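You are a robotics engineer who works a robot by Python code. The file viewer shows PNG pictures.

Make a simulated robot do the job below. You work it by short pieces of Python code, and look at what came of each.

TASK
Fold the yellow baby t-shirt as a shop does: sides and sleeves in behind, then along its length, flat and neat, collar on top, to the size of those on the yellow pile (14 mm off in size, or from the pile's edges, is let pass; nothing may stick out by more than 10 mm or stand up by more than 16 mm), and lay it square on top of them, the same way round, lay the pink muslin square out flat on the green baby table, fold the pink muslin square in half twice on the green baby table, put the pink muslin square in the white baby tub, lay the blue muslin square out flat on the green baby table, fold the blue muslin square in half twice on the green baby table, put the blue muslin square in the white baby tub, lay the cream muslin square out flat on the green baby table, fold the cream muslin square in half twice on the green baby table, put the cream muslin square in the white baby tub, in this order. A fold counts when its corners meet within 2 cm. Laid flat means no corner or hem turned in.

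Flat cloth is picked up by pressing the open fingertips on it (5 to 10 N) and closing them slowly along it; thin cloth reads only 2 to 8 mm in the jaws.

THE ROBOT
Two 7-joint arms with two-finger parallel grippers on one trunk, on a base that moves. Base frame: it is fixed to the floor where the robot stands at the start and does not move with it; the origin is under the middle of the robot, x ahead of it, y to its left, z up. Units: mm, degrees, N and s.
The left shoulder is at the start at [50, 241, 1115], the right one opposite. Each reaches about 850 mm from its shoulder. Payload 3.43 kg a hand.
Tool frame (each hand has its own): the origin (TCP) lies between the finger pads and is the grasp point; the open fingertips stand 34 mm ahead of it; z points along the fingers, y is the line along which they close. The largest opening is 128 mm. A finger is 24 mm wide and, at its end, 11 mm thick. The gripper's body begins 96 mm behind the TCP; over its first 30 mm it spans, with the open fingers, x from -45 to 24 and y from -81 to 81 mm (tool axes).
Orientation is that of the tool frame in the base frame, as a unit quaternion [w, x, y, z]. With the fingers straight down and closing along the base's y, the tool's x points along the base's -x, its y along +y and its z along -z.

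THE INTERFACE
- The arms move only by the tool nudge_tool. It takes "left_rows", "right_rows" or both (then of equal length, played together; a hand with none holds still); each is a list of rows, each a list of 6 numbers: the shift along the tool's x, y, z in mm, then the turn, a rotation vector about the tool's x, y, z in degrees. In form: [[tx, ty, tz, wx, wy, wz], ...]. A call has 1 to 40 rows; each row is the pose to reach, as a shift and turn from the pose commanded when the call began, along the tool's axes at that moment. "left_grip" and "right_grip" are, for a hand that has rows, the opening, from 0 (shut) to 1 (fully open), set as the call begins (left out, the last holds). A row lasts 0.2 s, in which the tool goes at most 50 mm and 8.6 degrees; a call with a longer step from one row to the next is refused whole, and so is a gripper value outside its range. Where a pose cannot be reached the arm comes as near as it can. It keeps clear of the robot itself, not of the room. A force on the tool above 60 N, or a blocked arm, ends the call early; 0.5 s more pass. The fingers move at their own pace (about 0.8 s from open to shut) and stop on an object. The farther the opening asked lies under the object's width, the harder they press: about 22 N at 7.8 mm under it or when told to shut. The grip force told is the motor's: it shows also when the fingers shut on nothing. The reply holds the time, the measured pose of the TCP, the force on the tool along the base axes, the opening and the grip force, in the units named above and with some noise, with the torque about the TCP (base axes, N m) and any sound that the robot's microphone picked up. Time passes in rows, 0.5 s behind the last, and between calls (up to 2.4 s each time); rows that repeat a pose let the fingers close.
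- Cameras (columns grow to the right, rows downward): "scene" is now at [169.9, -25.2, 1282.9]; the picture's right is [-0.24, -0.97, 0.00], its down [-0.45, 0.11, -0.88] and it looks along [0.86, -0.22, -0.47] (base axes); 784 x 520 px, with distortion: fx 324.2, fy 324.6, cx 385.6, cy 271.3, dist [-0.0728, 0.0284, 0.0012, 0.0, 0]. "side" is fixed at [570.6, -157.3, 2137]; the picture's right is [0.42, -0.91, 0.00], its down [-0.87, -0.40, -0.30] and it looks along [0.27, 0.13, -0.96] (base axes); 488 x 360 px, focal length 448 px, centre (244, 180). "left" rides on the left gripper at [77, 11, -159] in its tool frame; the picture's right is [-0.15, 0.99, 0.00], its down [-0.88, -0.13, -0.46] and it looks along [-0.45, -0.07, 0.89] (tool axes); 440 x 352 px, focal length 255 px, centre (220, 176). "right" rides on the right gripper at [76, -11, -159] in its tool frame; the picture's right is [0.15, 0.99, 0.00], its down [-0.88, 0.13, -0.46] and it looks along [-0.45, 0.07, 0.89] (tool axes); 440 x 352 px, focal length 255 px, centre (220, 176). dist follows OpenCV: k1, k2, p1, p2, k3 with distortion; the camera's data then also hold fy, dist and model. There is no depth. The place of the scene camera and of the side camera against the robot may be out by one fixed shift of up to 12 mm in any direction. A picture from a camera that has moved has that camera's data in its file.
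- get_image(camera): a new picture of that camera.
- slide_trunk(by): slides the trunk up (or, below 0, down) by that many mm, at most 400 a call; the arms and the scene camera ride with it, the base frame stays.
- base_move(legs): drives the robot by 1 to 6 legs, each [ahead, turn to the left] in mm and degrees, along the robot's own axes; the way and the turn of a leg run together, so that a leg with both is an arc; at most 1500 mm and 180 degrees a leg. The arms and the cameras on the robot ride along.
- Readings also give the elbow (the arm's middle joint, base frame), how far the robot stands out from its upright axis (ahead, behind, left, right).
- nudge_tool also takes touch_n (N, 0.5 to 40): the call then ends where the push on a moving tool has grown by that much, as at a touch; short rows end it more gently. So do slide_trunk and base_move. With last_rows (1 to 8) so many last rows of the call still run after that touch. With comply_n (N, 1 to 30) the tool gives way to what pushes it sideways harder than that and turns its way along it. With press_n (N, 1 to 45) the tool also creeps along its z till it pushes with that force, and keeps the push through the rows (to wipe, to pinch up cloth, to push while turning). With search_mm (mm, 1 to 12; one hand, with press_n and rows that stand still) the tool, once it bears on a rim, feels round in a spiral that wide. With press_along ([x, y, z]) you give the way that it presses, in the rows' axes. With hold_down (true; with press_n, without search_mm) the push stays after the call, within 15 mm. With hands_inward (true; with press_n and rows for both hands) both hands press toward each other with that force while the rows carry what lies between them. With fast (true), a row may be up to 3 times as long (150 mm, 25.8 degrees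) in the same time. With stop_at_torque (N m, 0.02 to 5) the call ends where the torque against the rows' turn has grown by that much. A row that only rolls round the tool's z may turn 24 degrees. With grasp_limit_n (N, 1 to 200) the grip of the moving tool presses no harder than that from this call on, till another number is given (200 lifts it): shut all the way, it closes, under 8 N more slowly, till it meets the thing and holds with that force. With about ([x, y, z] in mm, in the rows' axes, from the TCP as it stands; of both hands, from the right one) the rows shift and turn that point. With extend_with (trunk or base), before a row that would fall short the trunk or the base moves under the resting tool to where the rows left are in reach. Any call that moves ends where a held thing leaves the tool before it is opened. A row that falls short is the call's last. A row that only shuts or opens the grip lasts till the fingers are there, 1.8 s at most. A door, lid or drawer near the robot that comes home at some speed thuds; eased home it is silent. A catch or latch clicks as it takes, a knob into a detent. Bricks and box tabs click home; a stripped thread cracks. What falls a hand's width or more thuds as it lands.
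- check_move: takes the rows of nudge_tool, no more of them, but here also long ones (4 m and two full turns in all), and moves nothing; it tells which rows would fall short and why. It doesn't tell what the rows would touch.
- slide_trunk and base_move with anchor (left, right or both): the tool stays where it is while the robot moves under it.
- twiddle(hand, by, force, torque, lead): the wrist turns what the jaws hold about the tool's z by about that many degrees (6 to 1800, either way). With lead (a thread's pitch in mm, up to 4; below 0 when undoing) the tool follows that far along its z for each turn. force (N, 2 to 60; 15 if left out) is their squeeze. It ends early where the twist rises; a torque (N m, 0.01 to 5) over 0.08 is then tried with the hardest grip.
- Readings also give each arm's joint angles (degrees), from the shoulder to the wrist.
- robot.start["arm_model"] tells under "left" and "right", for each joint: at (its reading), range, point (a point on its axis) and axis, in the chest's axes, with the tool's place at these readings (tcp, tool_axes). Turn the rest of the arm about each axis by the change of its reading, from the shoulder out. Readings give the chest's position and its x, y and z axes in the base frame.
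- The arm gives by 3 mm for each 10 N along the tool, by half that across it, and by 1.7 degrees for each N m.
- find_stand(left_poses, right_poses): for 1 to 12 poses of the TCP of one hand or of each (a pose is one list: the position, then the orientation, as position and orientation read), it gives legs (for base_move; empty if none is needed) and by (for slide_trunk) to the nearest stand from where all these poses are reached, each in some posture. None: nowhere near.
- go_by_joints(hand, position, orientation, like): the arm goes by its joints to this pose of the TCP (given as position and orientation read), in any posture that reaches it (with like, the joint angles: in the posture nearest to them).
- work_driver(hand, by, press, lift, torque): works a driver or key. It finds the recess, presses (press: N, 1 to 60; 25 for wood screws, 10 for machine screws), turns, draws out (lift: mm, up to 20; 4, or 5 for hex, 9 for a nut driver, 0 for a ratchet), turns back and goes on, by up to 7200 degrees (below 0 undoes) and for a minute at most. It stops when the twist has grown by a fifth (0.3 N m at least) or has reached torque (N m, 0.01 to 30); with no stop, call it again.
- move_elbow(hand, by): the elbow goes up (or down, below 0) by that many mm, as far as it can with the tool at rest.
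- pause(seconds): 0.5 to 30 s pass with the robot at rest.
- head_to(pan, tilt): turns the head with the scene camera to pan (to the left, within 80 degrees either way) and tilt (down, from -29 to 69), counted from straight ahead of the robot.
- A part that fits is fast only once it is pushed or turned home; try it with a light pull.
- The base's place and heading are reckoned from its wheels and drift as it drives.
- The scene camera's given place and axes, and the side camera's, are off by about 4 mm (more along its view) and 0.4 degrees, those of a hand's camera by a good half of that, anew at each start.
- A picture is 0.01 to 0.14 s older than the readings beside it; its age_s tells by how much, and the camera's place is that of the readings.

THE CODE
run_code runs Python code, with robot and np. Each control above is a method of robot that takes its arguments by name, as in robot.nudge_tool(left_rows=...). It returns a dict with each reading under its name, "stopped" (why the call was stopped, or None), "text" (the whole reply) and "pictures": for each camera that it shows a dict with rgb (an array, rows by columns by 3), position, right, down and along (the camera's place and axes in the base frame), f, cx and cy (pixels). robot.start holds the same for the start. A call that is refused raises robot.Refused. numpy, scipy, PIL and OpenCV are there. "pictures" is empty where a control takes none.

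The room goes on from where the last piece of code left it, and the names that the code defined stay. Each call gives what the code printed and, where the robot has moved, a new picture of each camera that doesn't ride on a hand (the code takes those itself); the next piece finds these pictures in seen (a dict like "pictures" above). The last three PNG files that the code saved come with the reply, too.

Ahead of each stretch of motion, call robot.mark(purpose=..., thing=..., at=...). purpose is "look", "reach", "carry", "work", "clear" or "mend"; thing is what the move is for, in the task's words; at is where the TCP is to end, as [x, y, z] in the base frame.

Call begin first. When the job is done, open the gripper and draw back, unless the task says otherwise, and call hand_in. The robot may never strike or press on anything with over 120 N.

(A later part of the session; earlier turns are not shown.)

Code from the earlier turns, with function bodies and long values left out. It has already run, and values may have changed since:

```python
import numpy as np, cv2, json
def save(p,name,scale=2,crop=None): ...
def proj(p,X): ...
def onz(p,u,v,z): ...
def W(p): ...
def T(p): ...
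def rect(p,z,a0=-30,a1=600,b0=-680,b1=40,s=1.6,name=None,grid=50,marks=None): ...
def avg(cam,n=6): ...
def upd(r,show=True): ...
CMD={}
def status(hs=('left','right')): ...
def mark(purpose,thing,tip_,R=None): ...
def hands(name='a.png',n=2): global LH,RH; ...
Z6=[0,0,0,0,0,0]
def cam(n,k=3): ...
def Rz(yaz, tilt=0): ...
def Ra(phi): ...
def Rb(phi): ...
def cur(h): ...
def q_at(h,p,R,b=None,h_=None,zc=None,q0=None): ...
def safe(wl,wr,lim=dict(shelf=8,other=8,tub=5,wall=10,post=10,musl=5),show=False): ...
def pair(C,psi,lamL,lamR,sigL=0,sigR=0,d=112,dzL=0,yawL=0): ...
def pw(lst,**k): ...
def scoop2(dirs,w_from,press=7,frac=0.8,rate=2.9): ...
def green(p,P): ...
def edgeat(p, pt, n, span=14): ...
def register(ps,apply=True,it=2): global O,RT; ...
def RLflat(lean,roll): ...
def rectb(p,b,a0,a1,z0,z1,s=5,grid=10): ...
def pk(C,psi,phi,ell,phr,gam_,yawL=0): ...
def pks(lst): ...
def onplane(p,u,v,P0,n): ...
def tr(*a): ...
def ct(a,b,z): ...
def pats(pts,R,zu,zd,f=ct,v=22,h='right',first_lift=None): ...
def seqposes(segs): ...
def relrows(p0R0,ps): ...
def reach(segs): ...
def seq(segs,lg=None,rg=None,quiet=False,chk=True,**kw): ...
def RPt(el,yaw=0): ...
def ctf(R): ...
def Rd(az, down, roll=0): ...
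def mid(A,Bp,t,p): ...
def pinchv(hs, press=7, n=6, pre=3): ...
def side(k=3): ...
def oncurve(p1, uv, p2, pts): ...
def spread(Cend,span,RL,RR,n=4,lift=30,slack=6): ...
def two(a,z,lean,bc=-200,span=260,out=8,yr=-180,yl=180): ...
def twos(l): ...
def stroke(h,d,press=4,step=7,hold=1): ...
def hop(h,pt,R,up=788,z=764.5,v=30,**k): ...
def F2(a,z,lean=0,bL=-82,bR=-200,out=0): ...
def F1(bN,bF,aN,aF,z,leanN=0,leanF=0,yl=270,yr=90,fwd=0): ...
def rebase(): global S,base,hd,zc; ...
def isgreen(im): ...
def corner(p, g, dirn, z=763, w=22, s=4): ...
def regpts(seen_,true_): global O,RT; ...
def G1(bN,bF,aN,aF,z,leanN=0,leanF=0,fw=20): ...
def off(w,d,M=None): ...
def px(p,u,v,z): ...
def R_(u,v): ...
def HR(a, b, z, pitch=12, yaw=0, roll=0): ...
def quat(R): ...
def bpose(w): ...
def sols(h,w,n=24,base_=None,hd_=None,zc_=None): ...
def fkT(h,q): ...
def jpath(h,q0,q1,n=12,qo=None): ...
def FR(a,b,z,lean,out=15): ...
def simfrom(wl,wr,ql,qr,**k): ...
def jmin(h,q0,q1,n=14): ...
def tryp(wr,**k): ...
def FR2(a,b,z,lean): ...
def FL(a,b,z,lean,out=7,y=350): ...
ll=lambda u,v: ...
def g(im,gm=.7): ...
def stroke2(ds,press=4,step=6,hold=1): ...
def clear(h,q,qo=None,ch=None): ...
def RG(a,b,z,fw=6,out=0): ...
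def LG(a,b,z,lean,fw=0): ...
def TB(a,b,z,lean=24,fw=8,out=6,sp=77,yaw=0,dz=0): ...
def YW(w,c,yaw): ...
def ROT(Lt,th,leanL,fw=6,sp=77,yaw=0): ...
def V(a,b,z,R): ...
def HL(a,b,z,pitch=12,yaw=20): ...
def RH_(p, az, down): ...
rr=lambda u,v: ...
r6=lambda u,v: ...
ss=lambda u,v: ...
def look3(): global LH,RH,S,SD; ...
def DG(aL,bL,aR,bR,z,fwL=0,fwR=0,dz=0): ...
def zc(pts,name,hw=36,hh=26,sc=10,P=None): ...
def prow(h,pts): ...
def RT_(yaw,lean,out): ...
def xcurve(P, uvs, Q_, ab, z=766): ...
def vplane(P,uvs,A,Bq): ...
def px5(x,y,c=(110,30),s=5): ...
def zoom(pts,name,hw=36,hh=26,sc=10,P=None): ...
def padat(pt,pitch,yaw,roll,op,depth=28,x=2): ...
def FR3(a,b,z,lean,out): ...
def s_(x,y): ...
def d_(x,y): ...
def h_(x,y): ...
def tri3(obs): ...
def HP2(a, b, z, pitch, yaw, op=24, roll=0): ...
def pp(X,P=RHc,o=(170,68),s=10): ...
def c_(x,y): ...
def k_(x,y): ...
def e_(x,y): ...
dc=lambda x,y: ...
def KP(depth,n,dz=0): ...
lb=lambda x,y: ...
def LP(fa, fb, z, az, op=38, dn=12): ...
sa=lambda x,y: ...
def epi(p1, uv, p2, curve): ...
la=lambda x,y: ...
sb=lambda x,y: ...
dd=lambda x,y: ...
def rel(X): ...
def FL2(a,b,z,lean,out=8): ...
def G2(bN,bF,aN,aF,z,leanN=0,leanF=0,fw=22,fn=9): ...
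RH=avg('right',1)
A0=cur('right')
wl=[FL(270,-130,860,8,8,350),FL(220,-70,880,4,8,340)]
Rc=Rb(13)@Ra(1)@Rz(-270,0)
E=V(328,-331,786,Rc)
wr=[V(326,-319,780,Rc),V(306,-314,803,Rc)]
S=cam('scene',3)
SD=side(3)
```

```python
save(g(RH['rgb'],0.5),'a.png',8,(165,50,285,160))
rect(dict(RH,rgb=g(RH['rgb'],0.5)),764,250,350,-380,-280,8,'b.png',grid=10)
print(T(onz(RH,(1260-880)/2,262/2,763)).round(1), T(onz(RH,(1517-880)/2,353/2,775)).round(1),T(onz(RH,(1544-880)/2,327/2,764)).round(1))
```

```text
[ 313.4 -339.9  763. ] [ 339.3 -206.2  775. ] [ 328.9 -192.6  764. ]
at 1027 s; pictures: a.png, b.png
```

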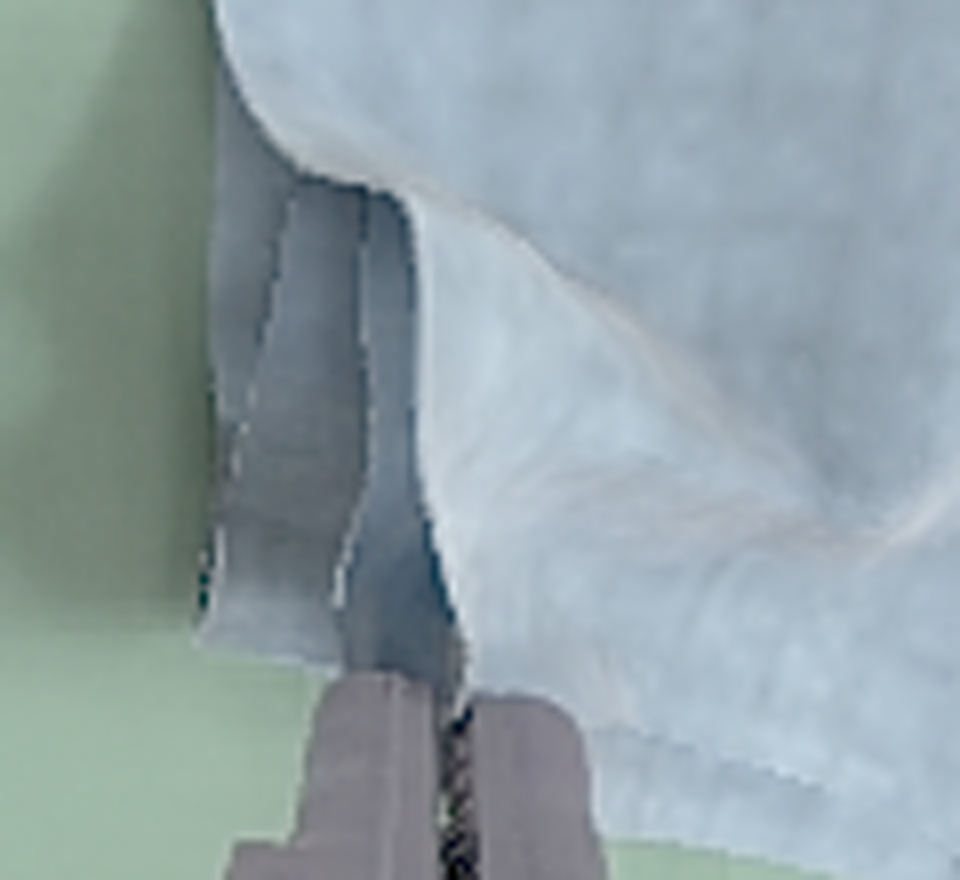

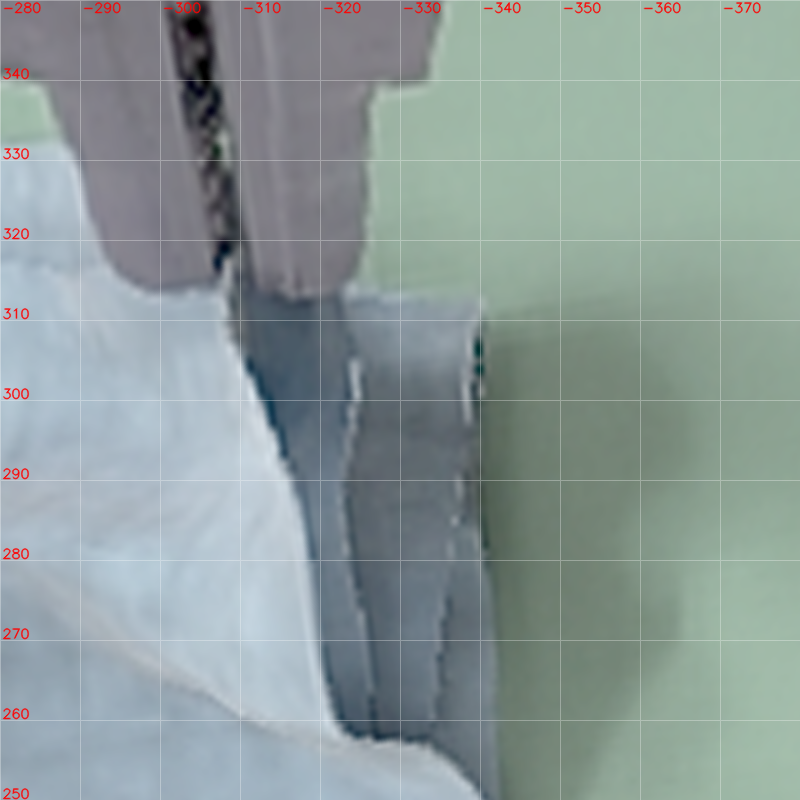

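```python
wr=[V(309,-316,788,Rc),V(314,-319,772,Rc)]
mark('mend','blue muslin square',wr[-1][0],Rc)
seq([dict(right=wr,v=10)],quiet=True)
RH=avg('right',1); save(g(RH['rgb'],0.6),'a.png',6,(160,50,320,190))
seq([dict(right=[V(314,-319,772,Rc)]),dict(right=[V(314,-333,772,Rc),V(313,-338,780,Rc),V(303,-338,805,Rc)],v=8)],rg=24)
RH=avg('right',2); S=cam('scene',3)
rect(dict(RH,rgb=g(RH['rgb'],0.6)),766,260,360,-380,-280,8,'b.png',grid=10)
save(g(S['rgb'],0.7),'c.png',9,(400,300,510,395))
```

```text
t 1031.6 rows 12
right tip [ 303.1 -338.   804.7] z [0.23, 0.02, -0.97] w 23.6 gf 0.0 F [ 0.1 -0.1 -0.2] q [77.0, 41.0, -97.0, 92.0, 68.0, -67.0, 63.0] el [  79. -583. 1149.]
at 1032 s; pictures: scene, side, a.png, b.png, c.png
```

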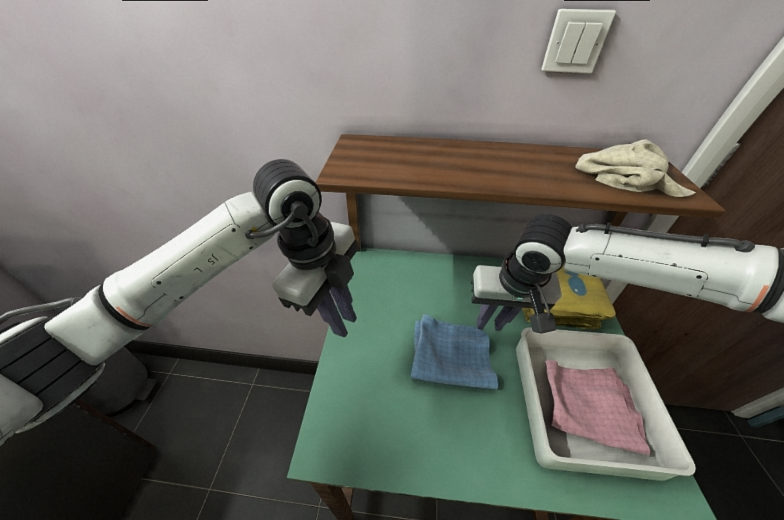

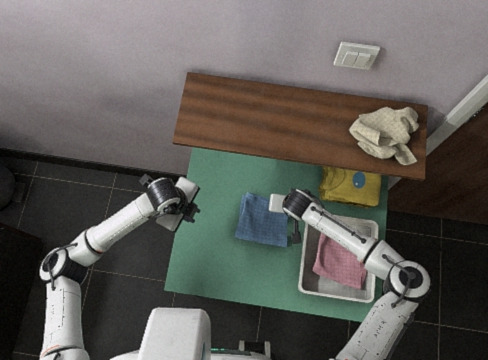

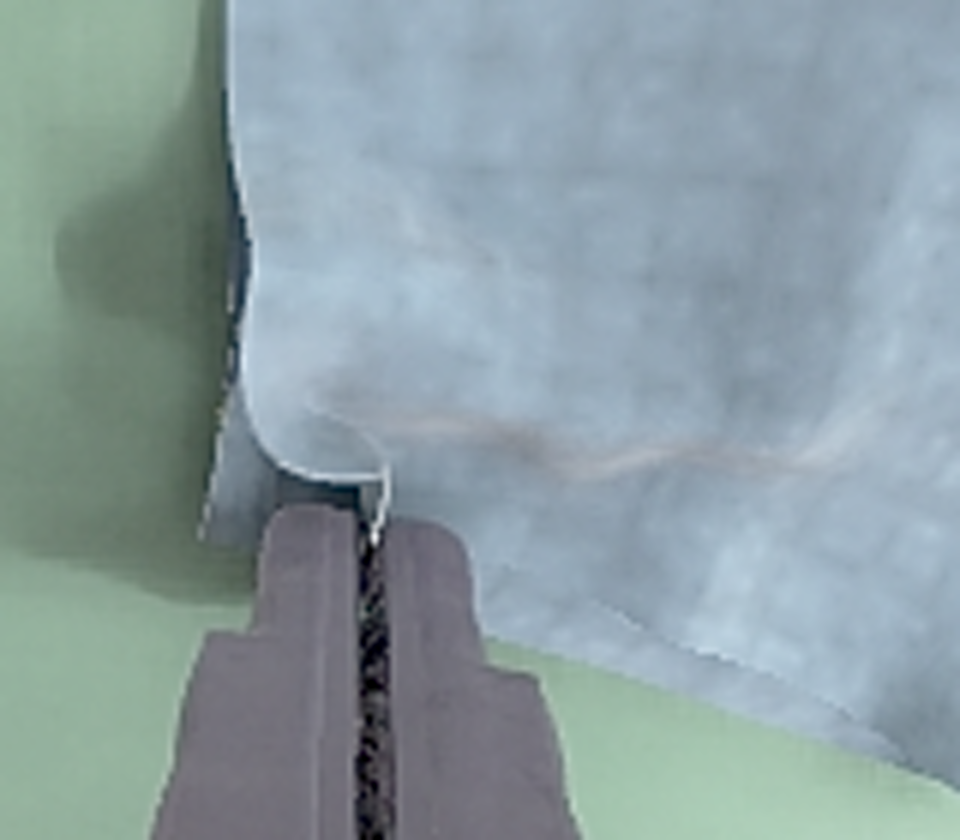

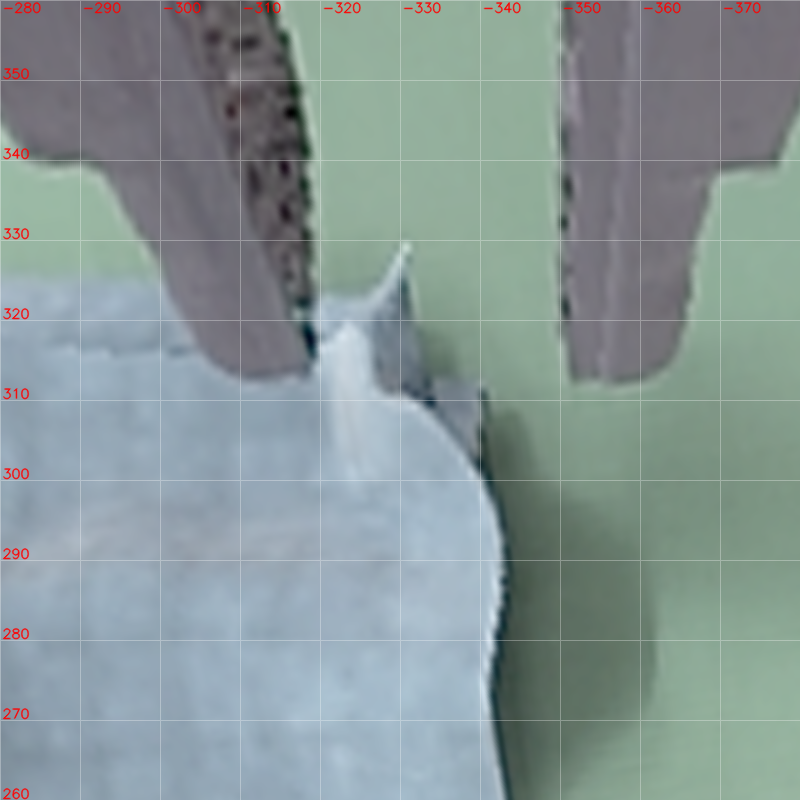

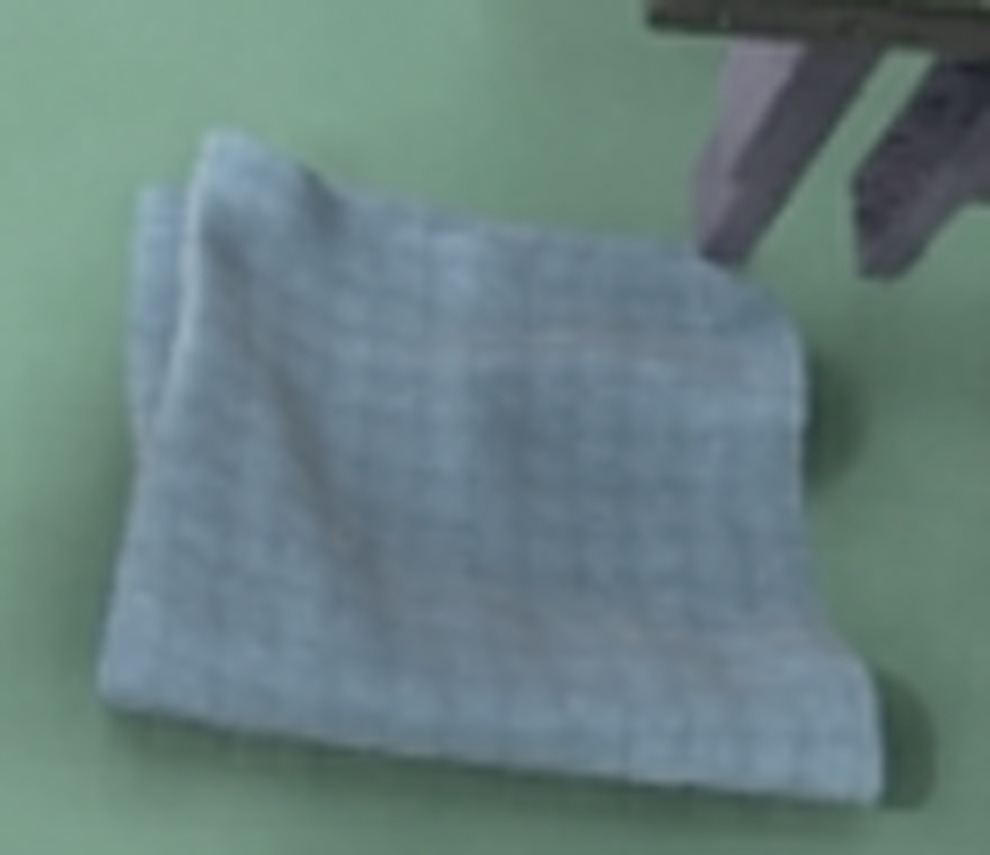

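```python
RH=avg('right',4); LH=avg('left',4)
save(g(RH['rgb'],0.6),'a.png',12,(185,100,265,165))
uv=proj(LH,W(np.array([318,-335,770.])))[0]; print(uv)
save(g(LH['rgb'],0.7),'b.png',10,(int(uv[0])-40,int(uv[1])-40,int(uv[0])+40,int(uv[1])+30))
S=cam('scene',6); save(g(S['rgb'],0.7),'c.png',20,(462,315,505,352))
```

```text
[338.3 215.9]
at 1032 s; pictures: a.png, b.png, c.png
```

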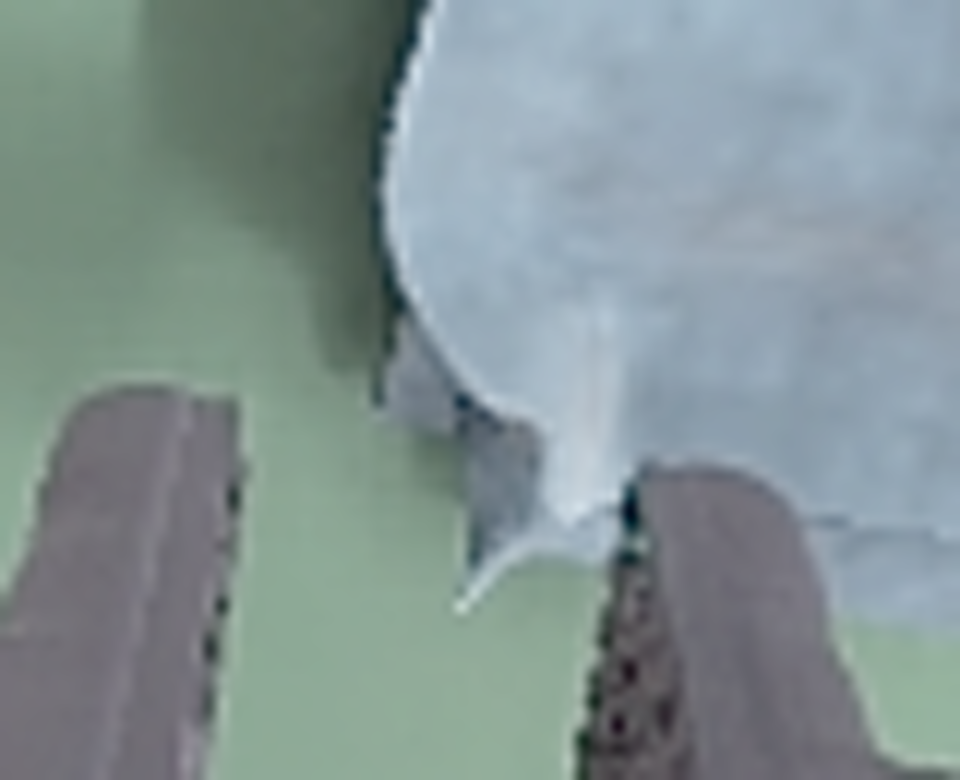

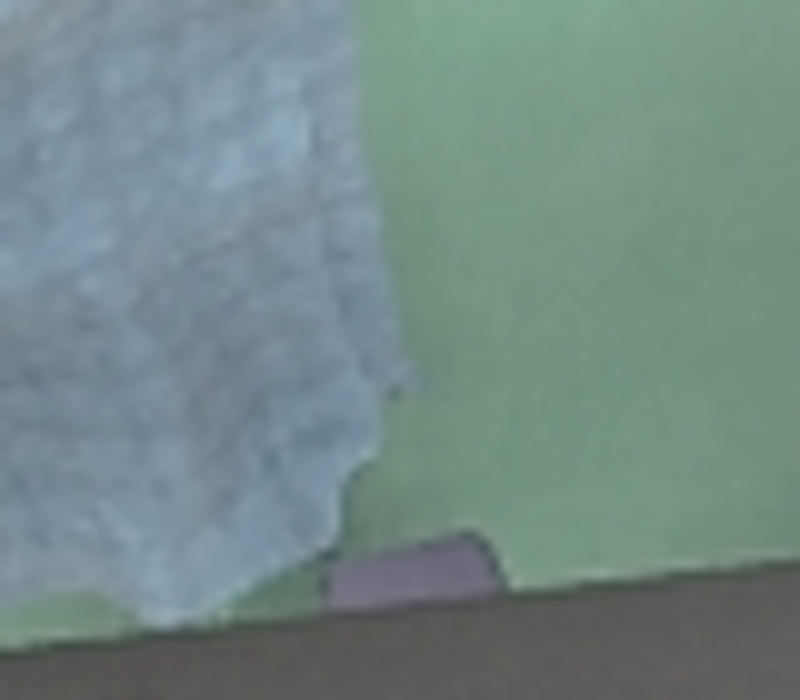

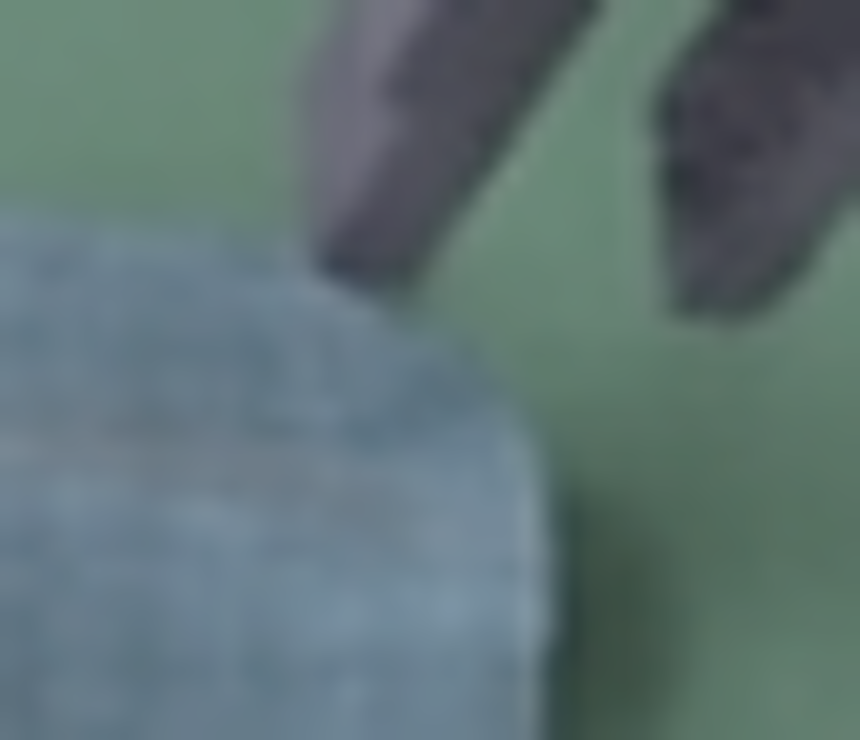

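```python
print(tri3([(RH,(223.3,150.7)),(LH,(340,214.5))]))
for z in (766,772,778,784): print(z,T(onz(RH,223.3,150.7,z)).round(1),T(onz(RH,232.5,143.7,z)).round(1),T(onz(RH,216.6,134.3,z)).round(1), T(onz(LH,340,214.5,z)).round(1))
```

```text
(array([ 322.2, -331.4,  773.2]), [1.8, 1.8])
766 [ 329.2 -330.9  766. ] [ 319.6 -323.4  766. ] [ 311.6 -340.2  766. ] [ 322.4 -338.5  766. ]
772 [ 325.1 -331.6  772. ] [ 315.8 -324.2  772. ] [ 308.  -340.6  772. ] [ 320.8 -331.2  772. ]
778 [ 321.1 -332.2  778. ] [ 312.  -325.1  778. ] [ 304.4 -341.   778. ] [ 319.3 -323.9  778. ]
784 [ 317.  -332.9  784. ] [ 308.2 -326.   784. ] [ 300.8 -341.4  784. ] [ 317.7 -316.6  784. ]
at 1032 s; pictures: none, as the robot has not moved
```

```python
mark('mend','blue muslin square',(320,-344,766),Rc)
seq([dict(right=[V(318,-331,785,Rc),V(320,-335,775,Rc),V(320,-343,768.5,Rc)],v=10)],quiet=True)
pr=upd(robot.nudge_tool(right_rows=[Z6]*3,press_n=5)); CMD['right']=None; status(['right'])
A0=cur('right'); E=FR3(268,-325,828,4,3)
wr=[V(320,-344,782,Rc),mid(A0,E,0.35,(305,-338,810)),E]
safe(None,wr)
mark('reach','blue muslin square',E[0],E[1])
seq([dict(right=wr,v=20)],rg=44)
RH=avg('right',3); S=cam('scene',3)
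save(g(RH['rgb'],0.6),'a.png',5,(140,70,340,250))
rect(dict(RH,rgb=g(RH['rgb'],0.6)),767,260,360,-380,-280,8,'b.png',grid=10)
save(g(S['rgb'],0.7),'c.png',9,(400,300,510,395))
```

```text
right tip [ 322.2 -342.4  764.8] z [0.23, 0.03, -0.97] w 23.6 gf 0.0 F [-2.  -3.2  6.7] q [73.0, 38.0, -97.0, 83.0, 67.0, -63.0, 59.0] el [  82. -569. 1129.]
{'shelf': 37.0, 'musl': 76.0, 'tub': 33.0, 'table': 0.0, 'wall': 212.0, 'post': 249.0, 'pile': 64.0, 'other': 179.0}
t 1037.8 rows 16
right tip [ 267.9 -325.   826. ] z [0.07, 0.05, -1.0] w 44.4 gf 0.1 F [ 0.7  0.6 -0.5] q [83.0, 40.0, -100.0, 92.0, 82.0, -71.0, -30.0] el [  85. -578. 1172.]
at 1038 s; pictures: scene, side, a.png, b.png, c.png
```

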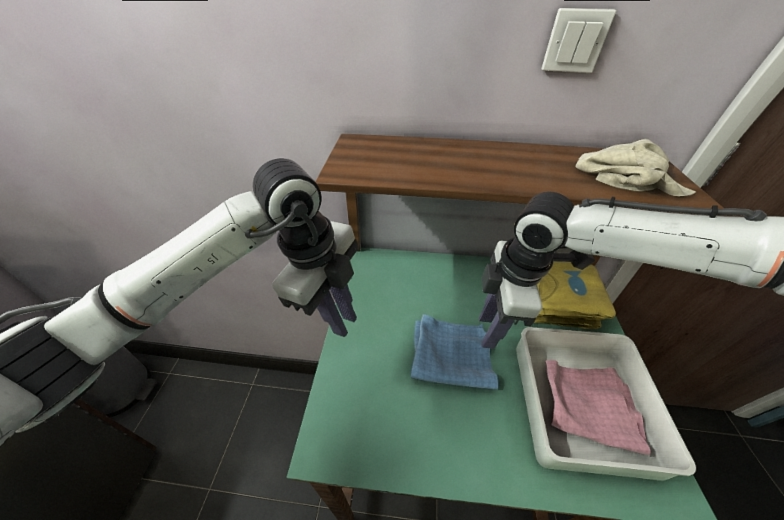

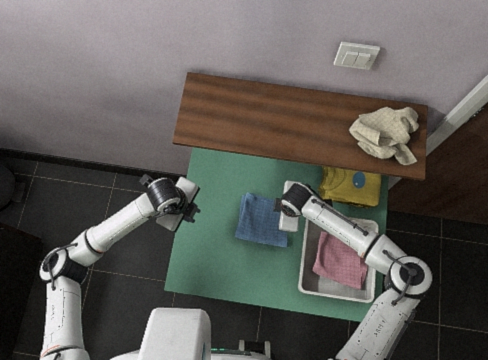

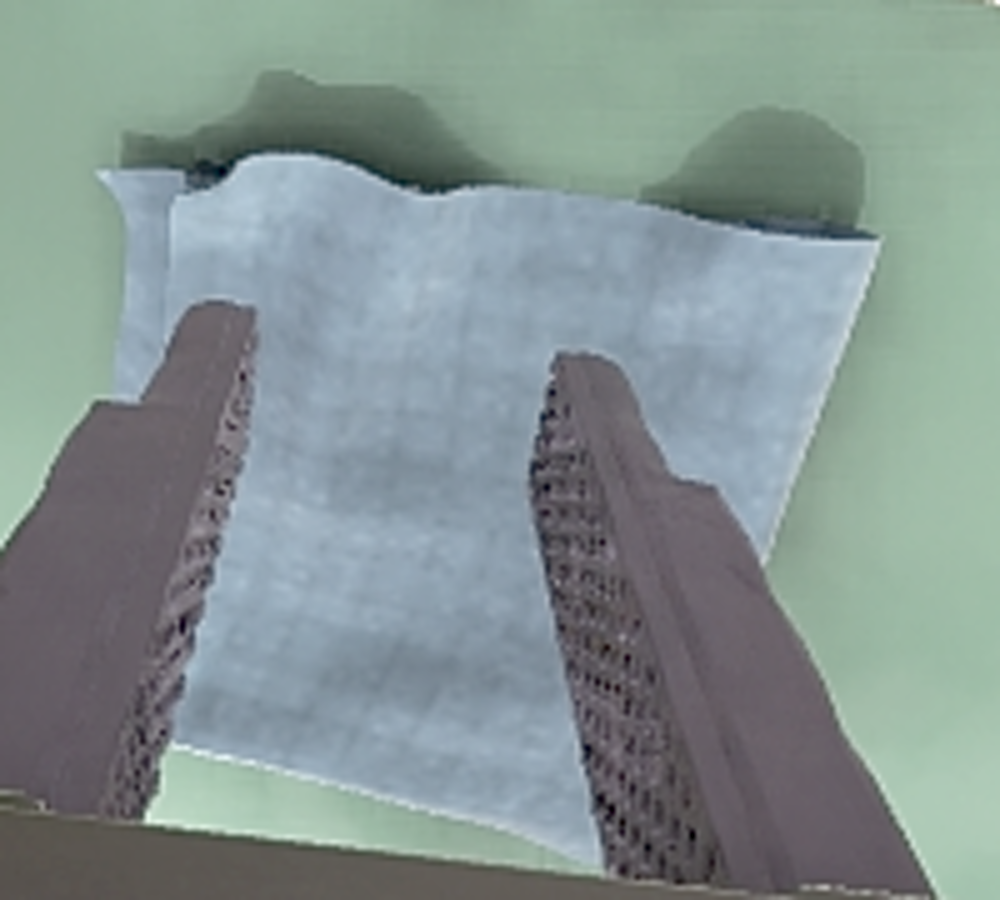

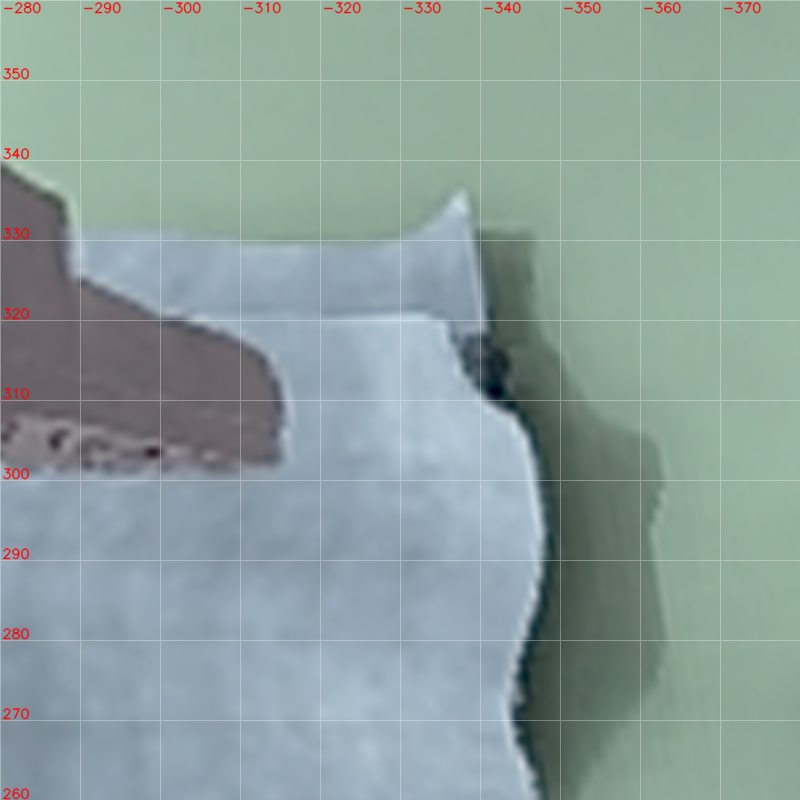

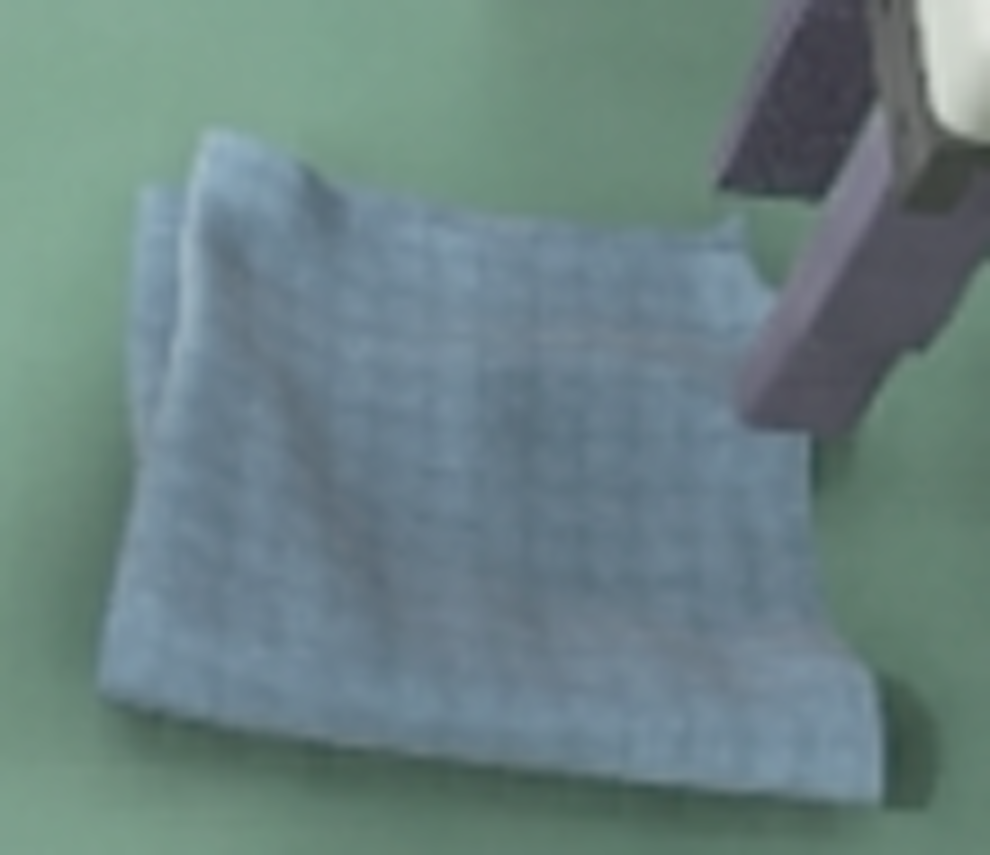

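```python
Rp=Rb(0)@Ra(0)@Rz(-182,0)
wr=[V(232,-295,820,mid(cur('right'),(0,Rp),0.5,(0,0,0))[1]),V(202,-272,797,Rp)]
safe(None,wr)
mark('reach','blue muslin square',(202,-272,765),Rp)
seq([dict(right=wr,v=25)])
RH=avg('right',2); S=cam('scene',2); SD=side(3)
save(RH,'a.png',2)
rect(RH,772,140,360,-380,-160,4,'b.png',grid=10)
rect(S,772,140,360,-380,-160,4,'c.png',grid=10)
```

```text
{'shelf': 43.0, 'musl': 83.0, 'tub': 55.0, 'table': 35.0, 'wall': 229.0, 'post': 248.0, 'pile': 104.0, 'other': 119.0}
t 1039.4 rows 6
right tip [ 202.1 -272.   796.5] z [0.0, -0.0, -1.0] w 44.4 gf 0.1 F [-0.2 -0.1 -1.2] q [81.0, 32.0, -103.0, 97.0, 79.0, -73.0, -14.0] el [ 103. -540. 1157.]
at 1039 s; pictures: scene, side, a.png, b.png, c.png
```

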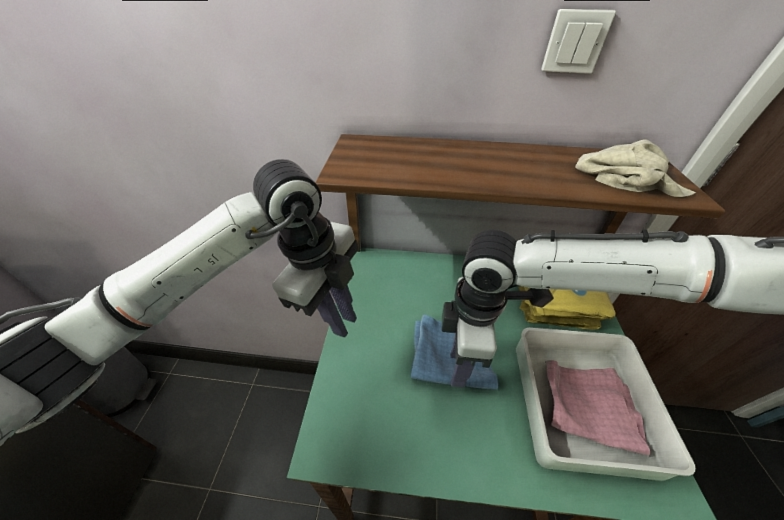

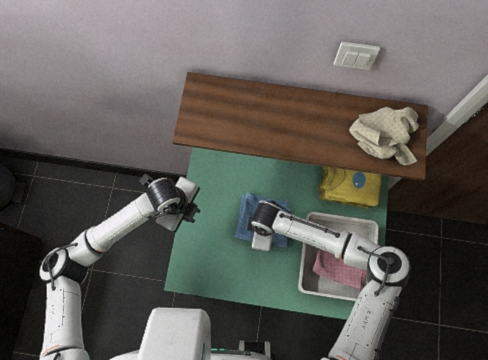

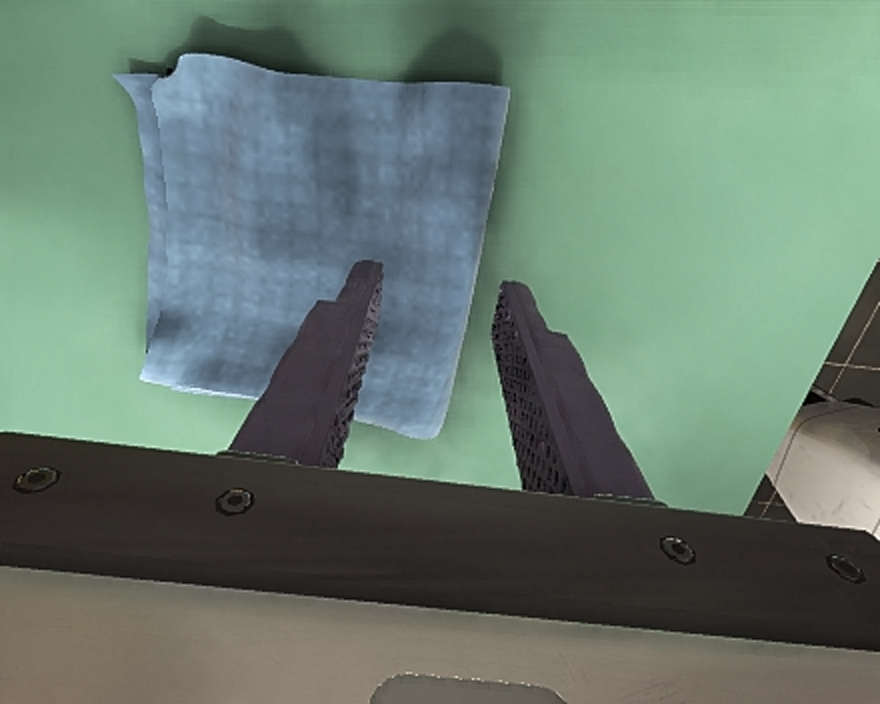

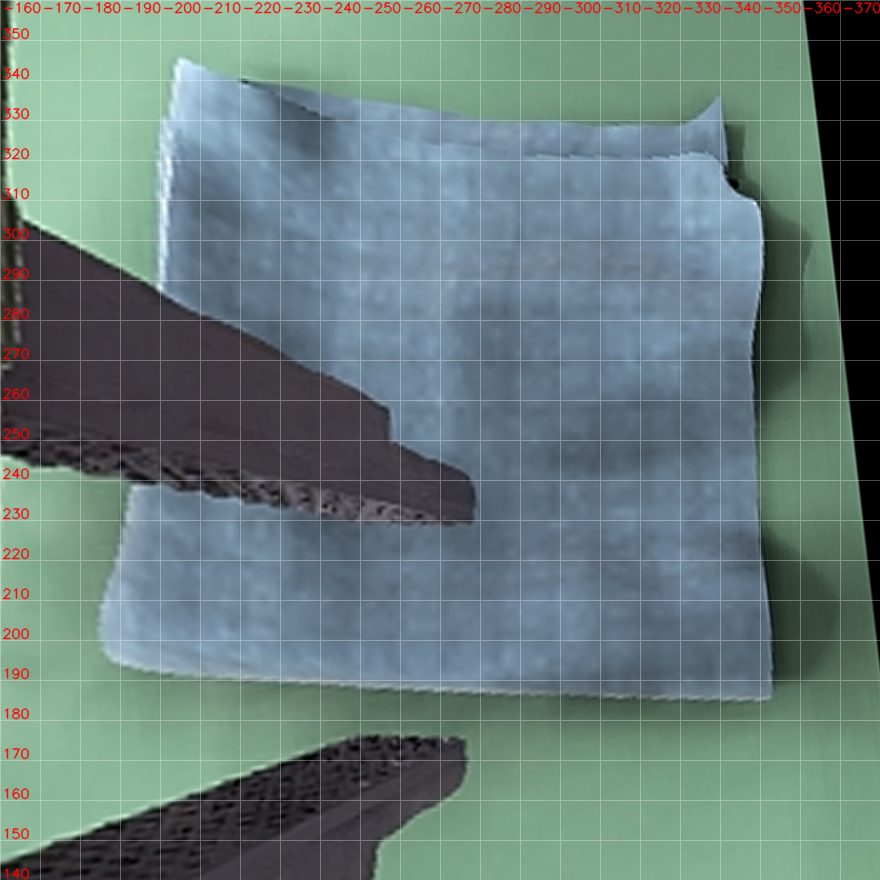

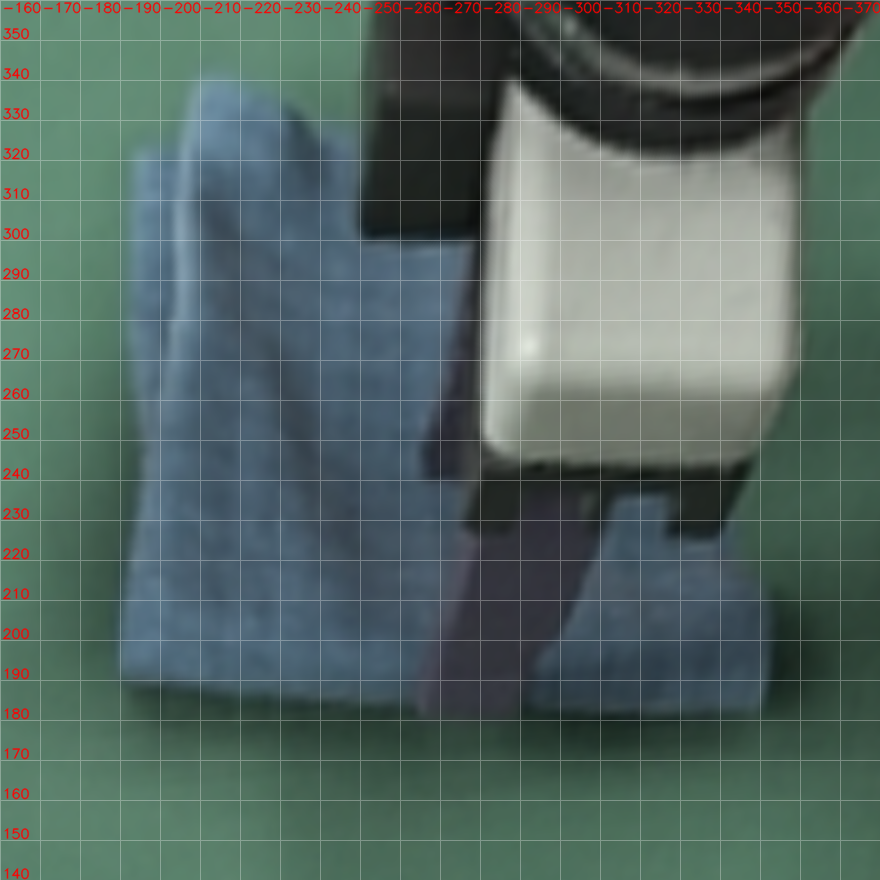

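```python
Rp=Rb(3)@Ra(0)@Rz(-182,0)
seq([dict(right=[V(199,-273,766,Rp)],v=12)],quiet=True)
pr=upd(robot.nudge_tool(right_rows=[Z6]*3,press_n=7)); CMD['right']=None; status(['right'])
scoop2({'right':(1,-0.03,0)},44,frac=0.75)
RH=avg('right',2); S=cam('scene',2); LH=avg('left',2)
hands('a.png')
save(g(S['rgb'],0.7),'c.png',8,(395,300,515,400))
```

```text
right tip [ 199.1 -272.8  761.5] z [0.05, 0.0, -1.0] w 44.8 gf 0.7 F [-2.6 -3.7 11.9] q [77.0, 32.0, -105.0, 97.0, 72.0, -69.0, -12.0] el [  99. -539. 1139.]
took 3.8
right tip [ 213.5 -272.5  761.9] z [0.05, 0.0, -1.0] w 9.6 gf 22.2 F [-4.8 -1.   8.1] q [77.0, 31.0, -104.0, 94.0, 74.0, -69.0, -14.0] el [ 100. -534. 1138.]
at 1046 s; pictures: scene, side, a.png, c.png
```

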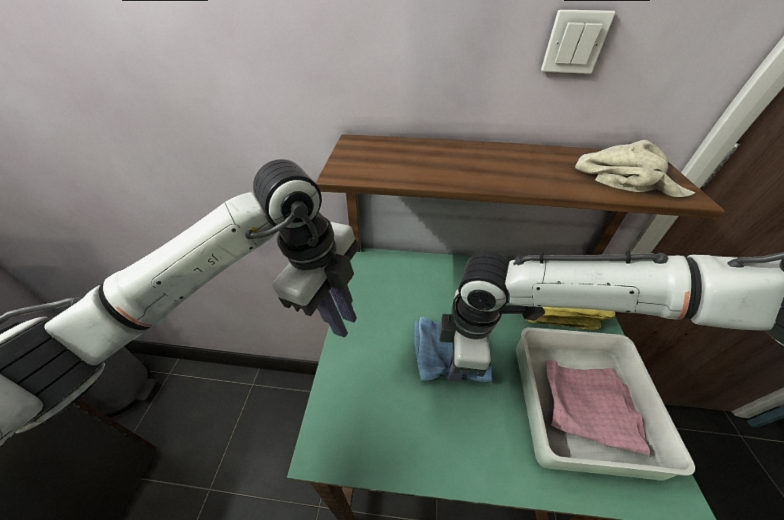

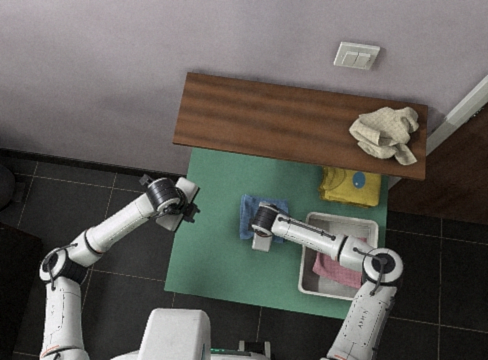

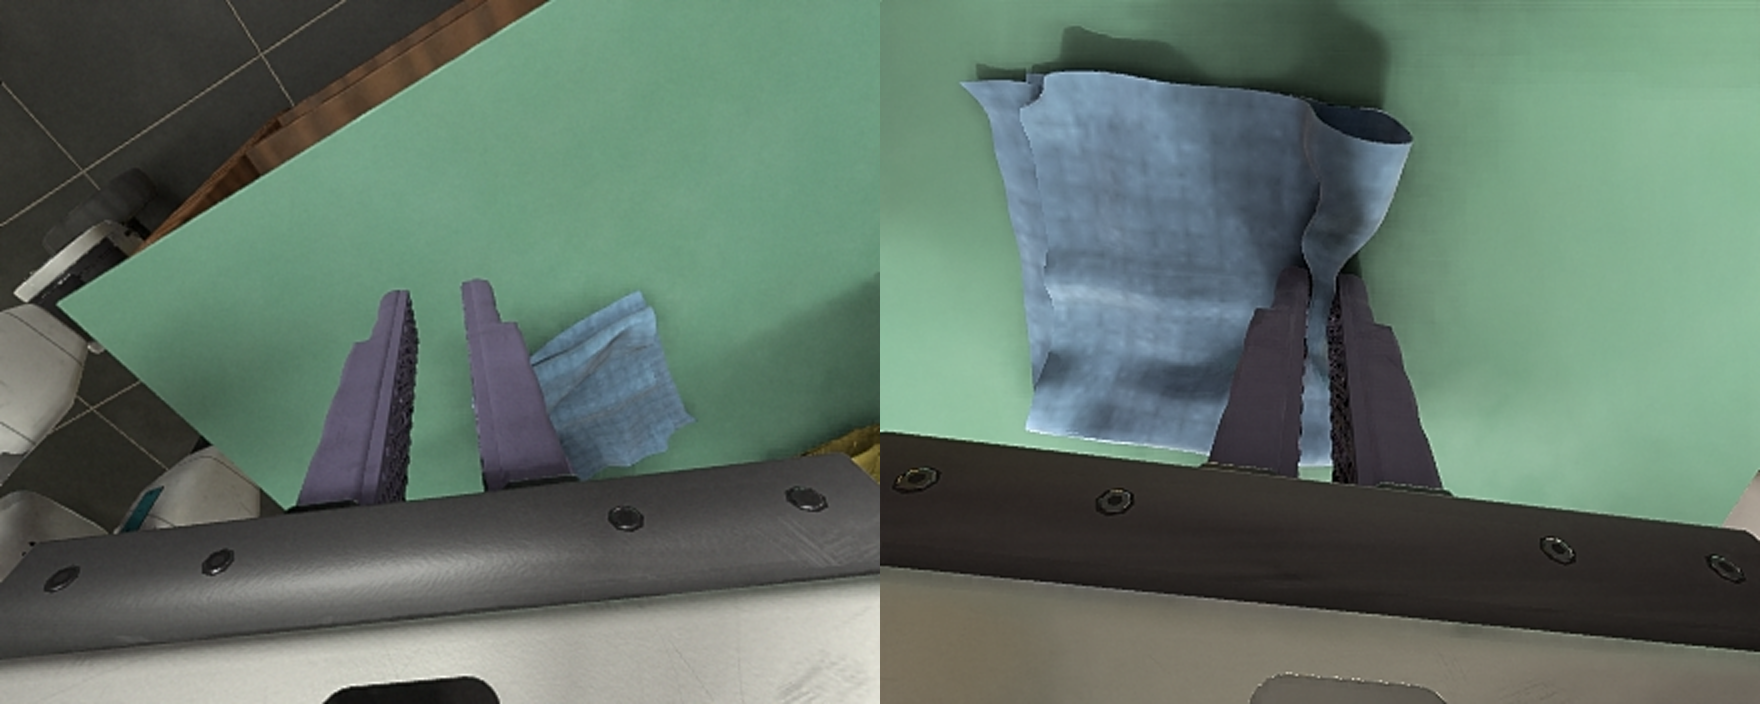

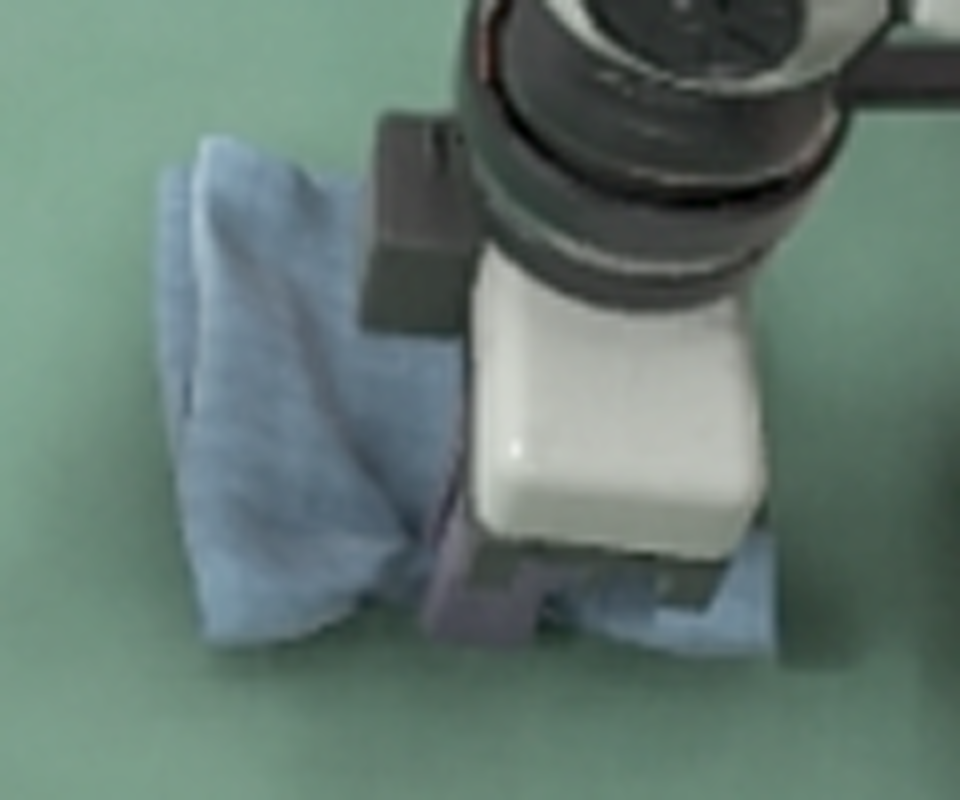

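```python
def RY(y,ra=0,rb=0): return Rb(rb)@Ra(ra)@Rz(y,0)
wr=[V(218,-273,800,RY(-182,0,3)),V(228,-276,850,RY(-178,0,2)),V(222,-295,893,RY(-155,0,1)),V(195,-335,900,RY(-118,-1)),V(173,-385,895,RY(-92,-3))]
safe(None,wr,show=True)
mark('carry','blue muslin square',(172,-535,780),RY(-92,-3))
seq([dict(right=wr,v=20,w=6)])
RH=avg('right',2); S=cam('scene',2); LH=avg('left',2)
save(RH,'a.png',2)
save(g(S['rgb'],0.8),'c.png',4,(440,280,700,490))
```

```text
0 0.0 e 0.0 0.0 [  73   27  -78   94 -104   86  128] [ 68  32 -92  94  67 -77 -17] [73, 138, 107, 0, 274, 249, 158, 120]
0 1.0 e 0.0 0.0 [ 86  28 -96  94 -93  74 130] [ 74  33 -94  97  72 -78 -16] [73, 131, 106, 37, 274, 249, 174, 120]
1 1.0 e 0.0 0.0 [ 86  28 -96  94 -93  74 130] [ 83  34 -96  97  81 -80 -21] [62, 101, 106, 87, 264, 249, 168, 124]
2 1.0 e 0.0 0.0 [ 86  28 -96  94 -93  74 130] [ 90  38 -97 101  87 -82 -45] [61, 95, 102, 115, 264, 249, 172, 138]
3 1.0 e 0.0 0.0 [ 86  28 -96  94 -93  74 130] [ 91  45 -98 109  88 -84 -82] [53, 87, 81, 115, 257, 249, 172, 157]
4 1.0 e 0.0 0.0 [ 86  28 -96  94 -93  74 130] [  90   54  -98  115   85  -85 -110] [73, 109, 69, 115, 274, 249, 168, 209]
{'shelf': 52.0, 'musl': 86.0, 'tub': 69.0, 'table': 0.0, 'wall': 256.0, 'post': 249.0, 'pile': 158.0, 'other': 119.0}
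t 1050.5 rows 21
right tip [ 173.5 -385.7  894.8] z [0.0, -0.06, -1.0] w 8.8 gf 21.6 F [ 0.4 -0.  -1.3] q [92.0, 54.0, -100.0, 116.0, 86.0, -85.0, -109.0] el [  43. -637. 1210.]
at 1051 s; pictures: scene, side, a.png, c.png
```

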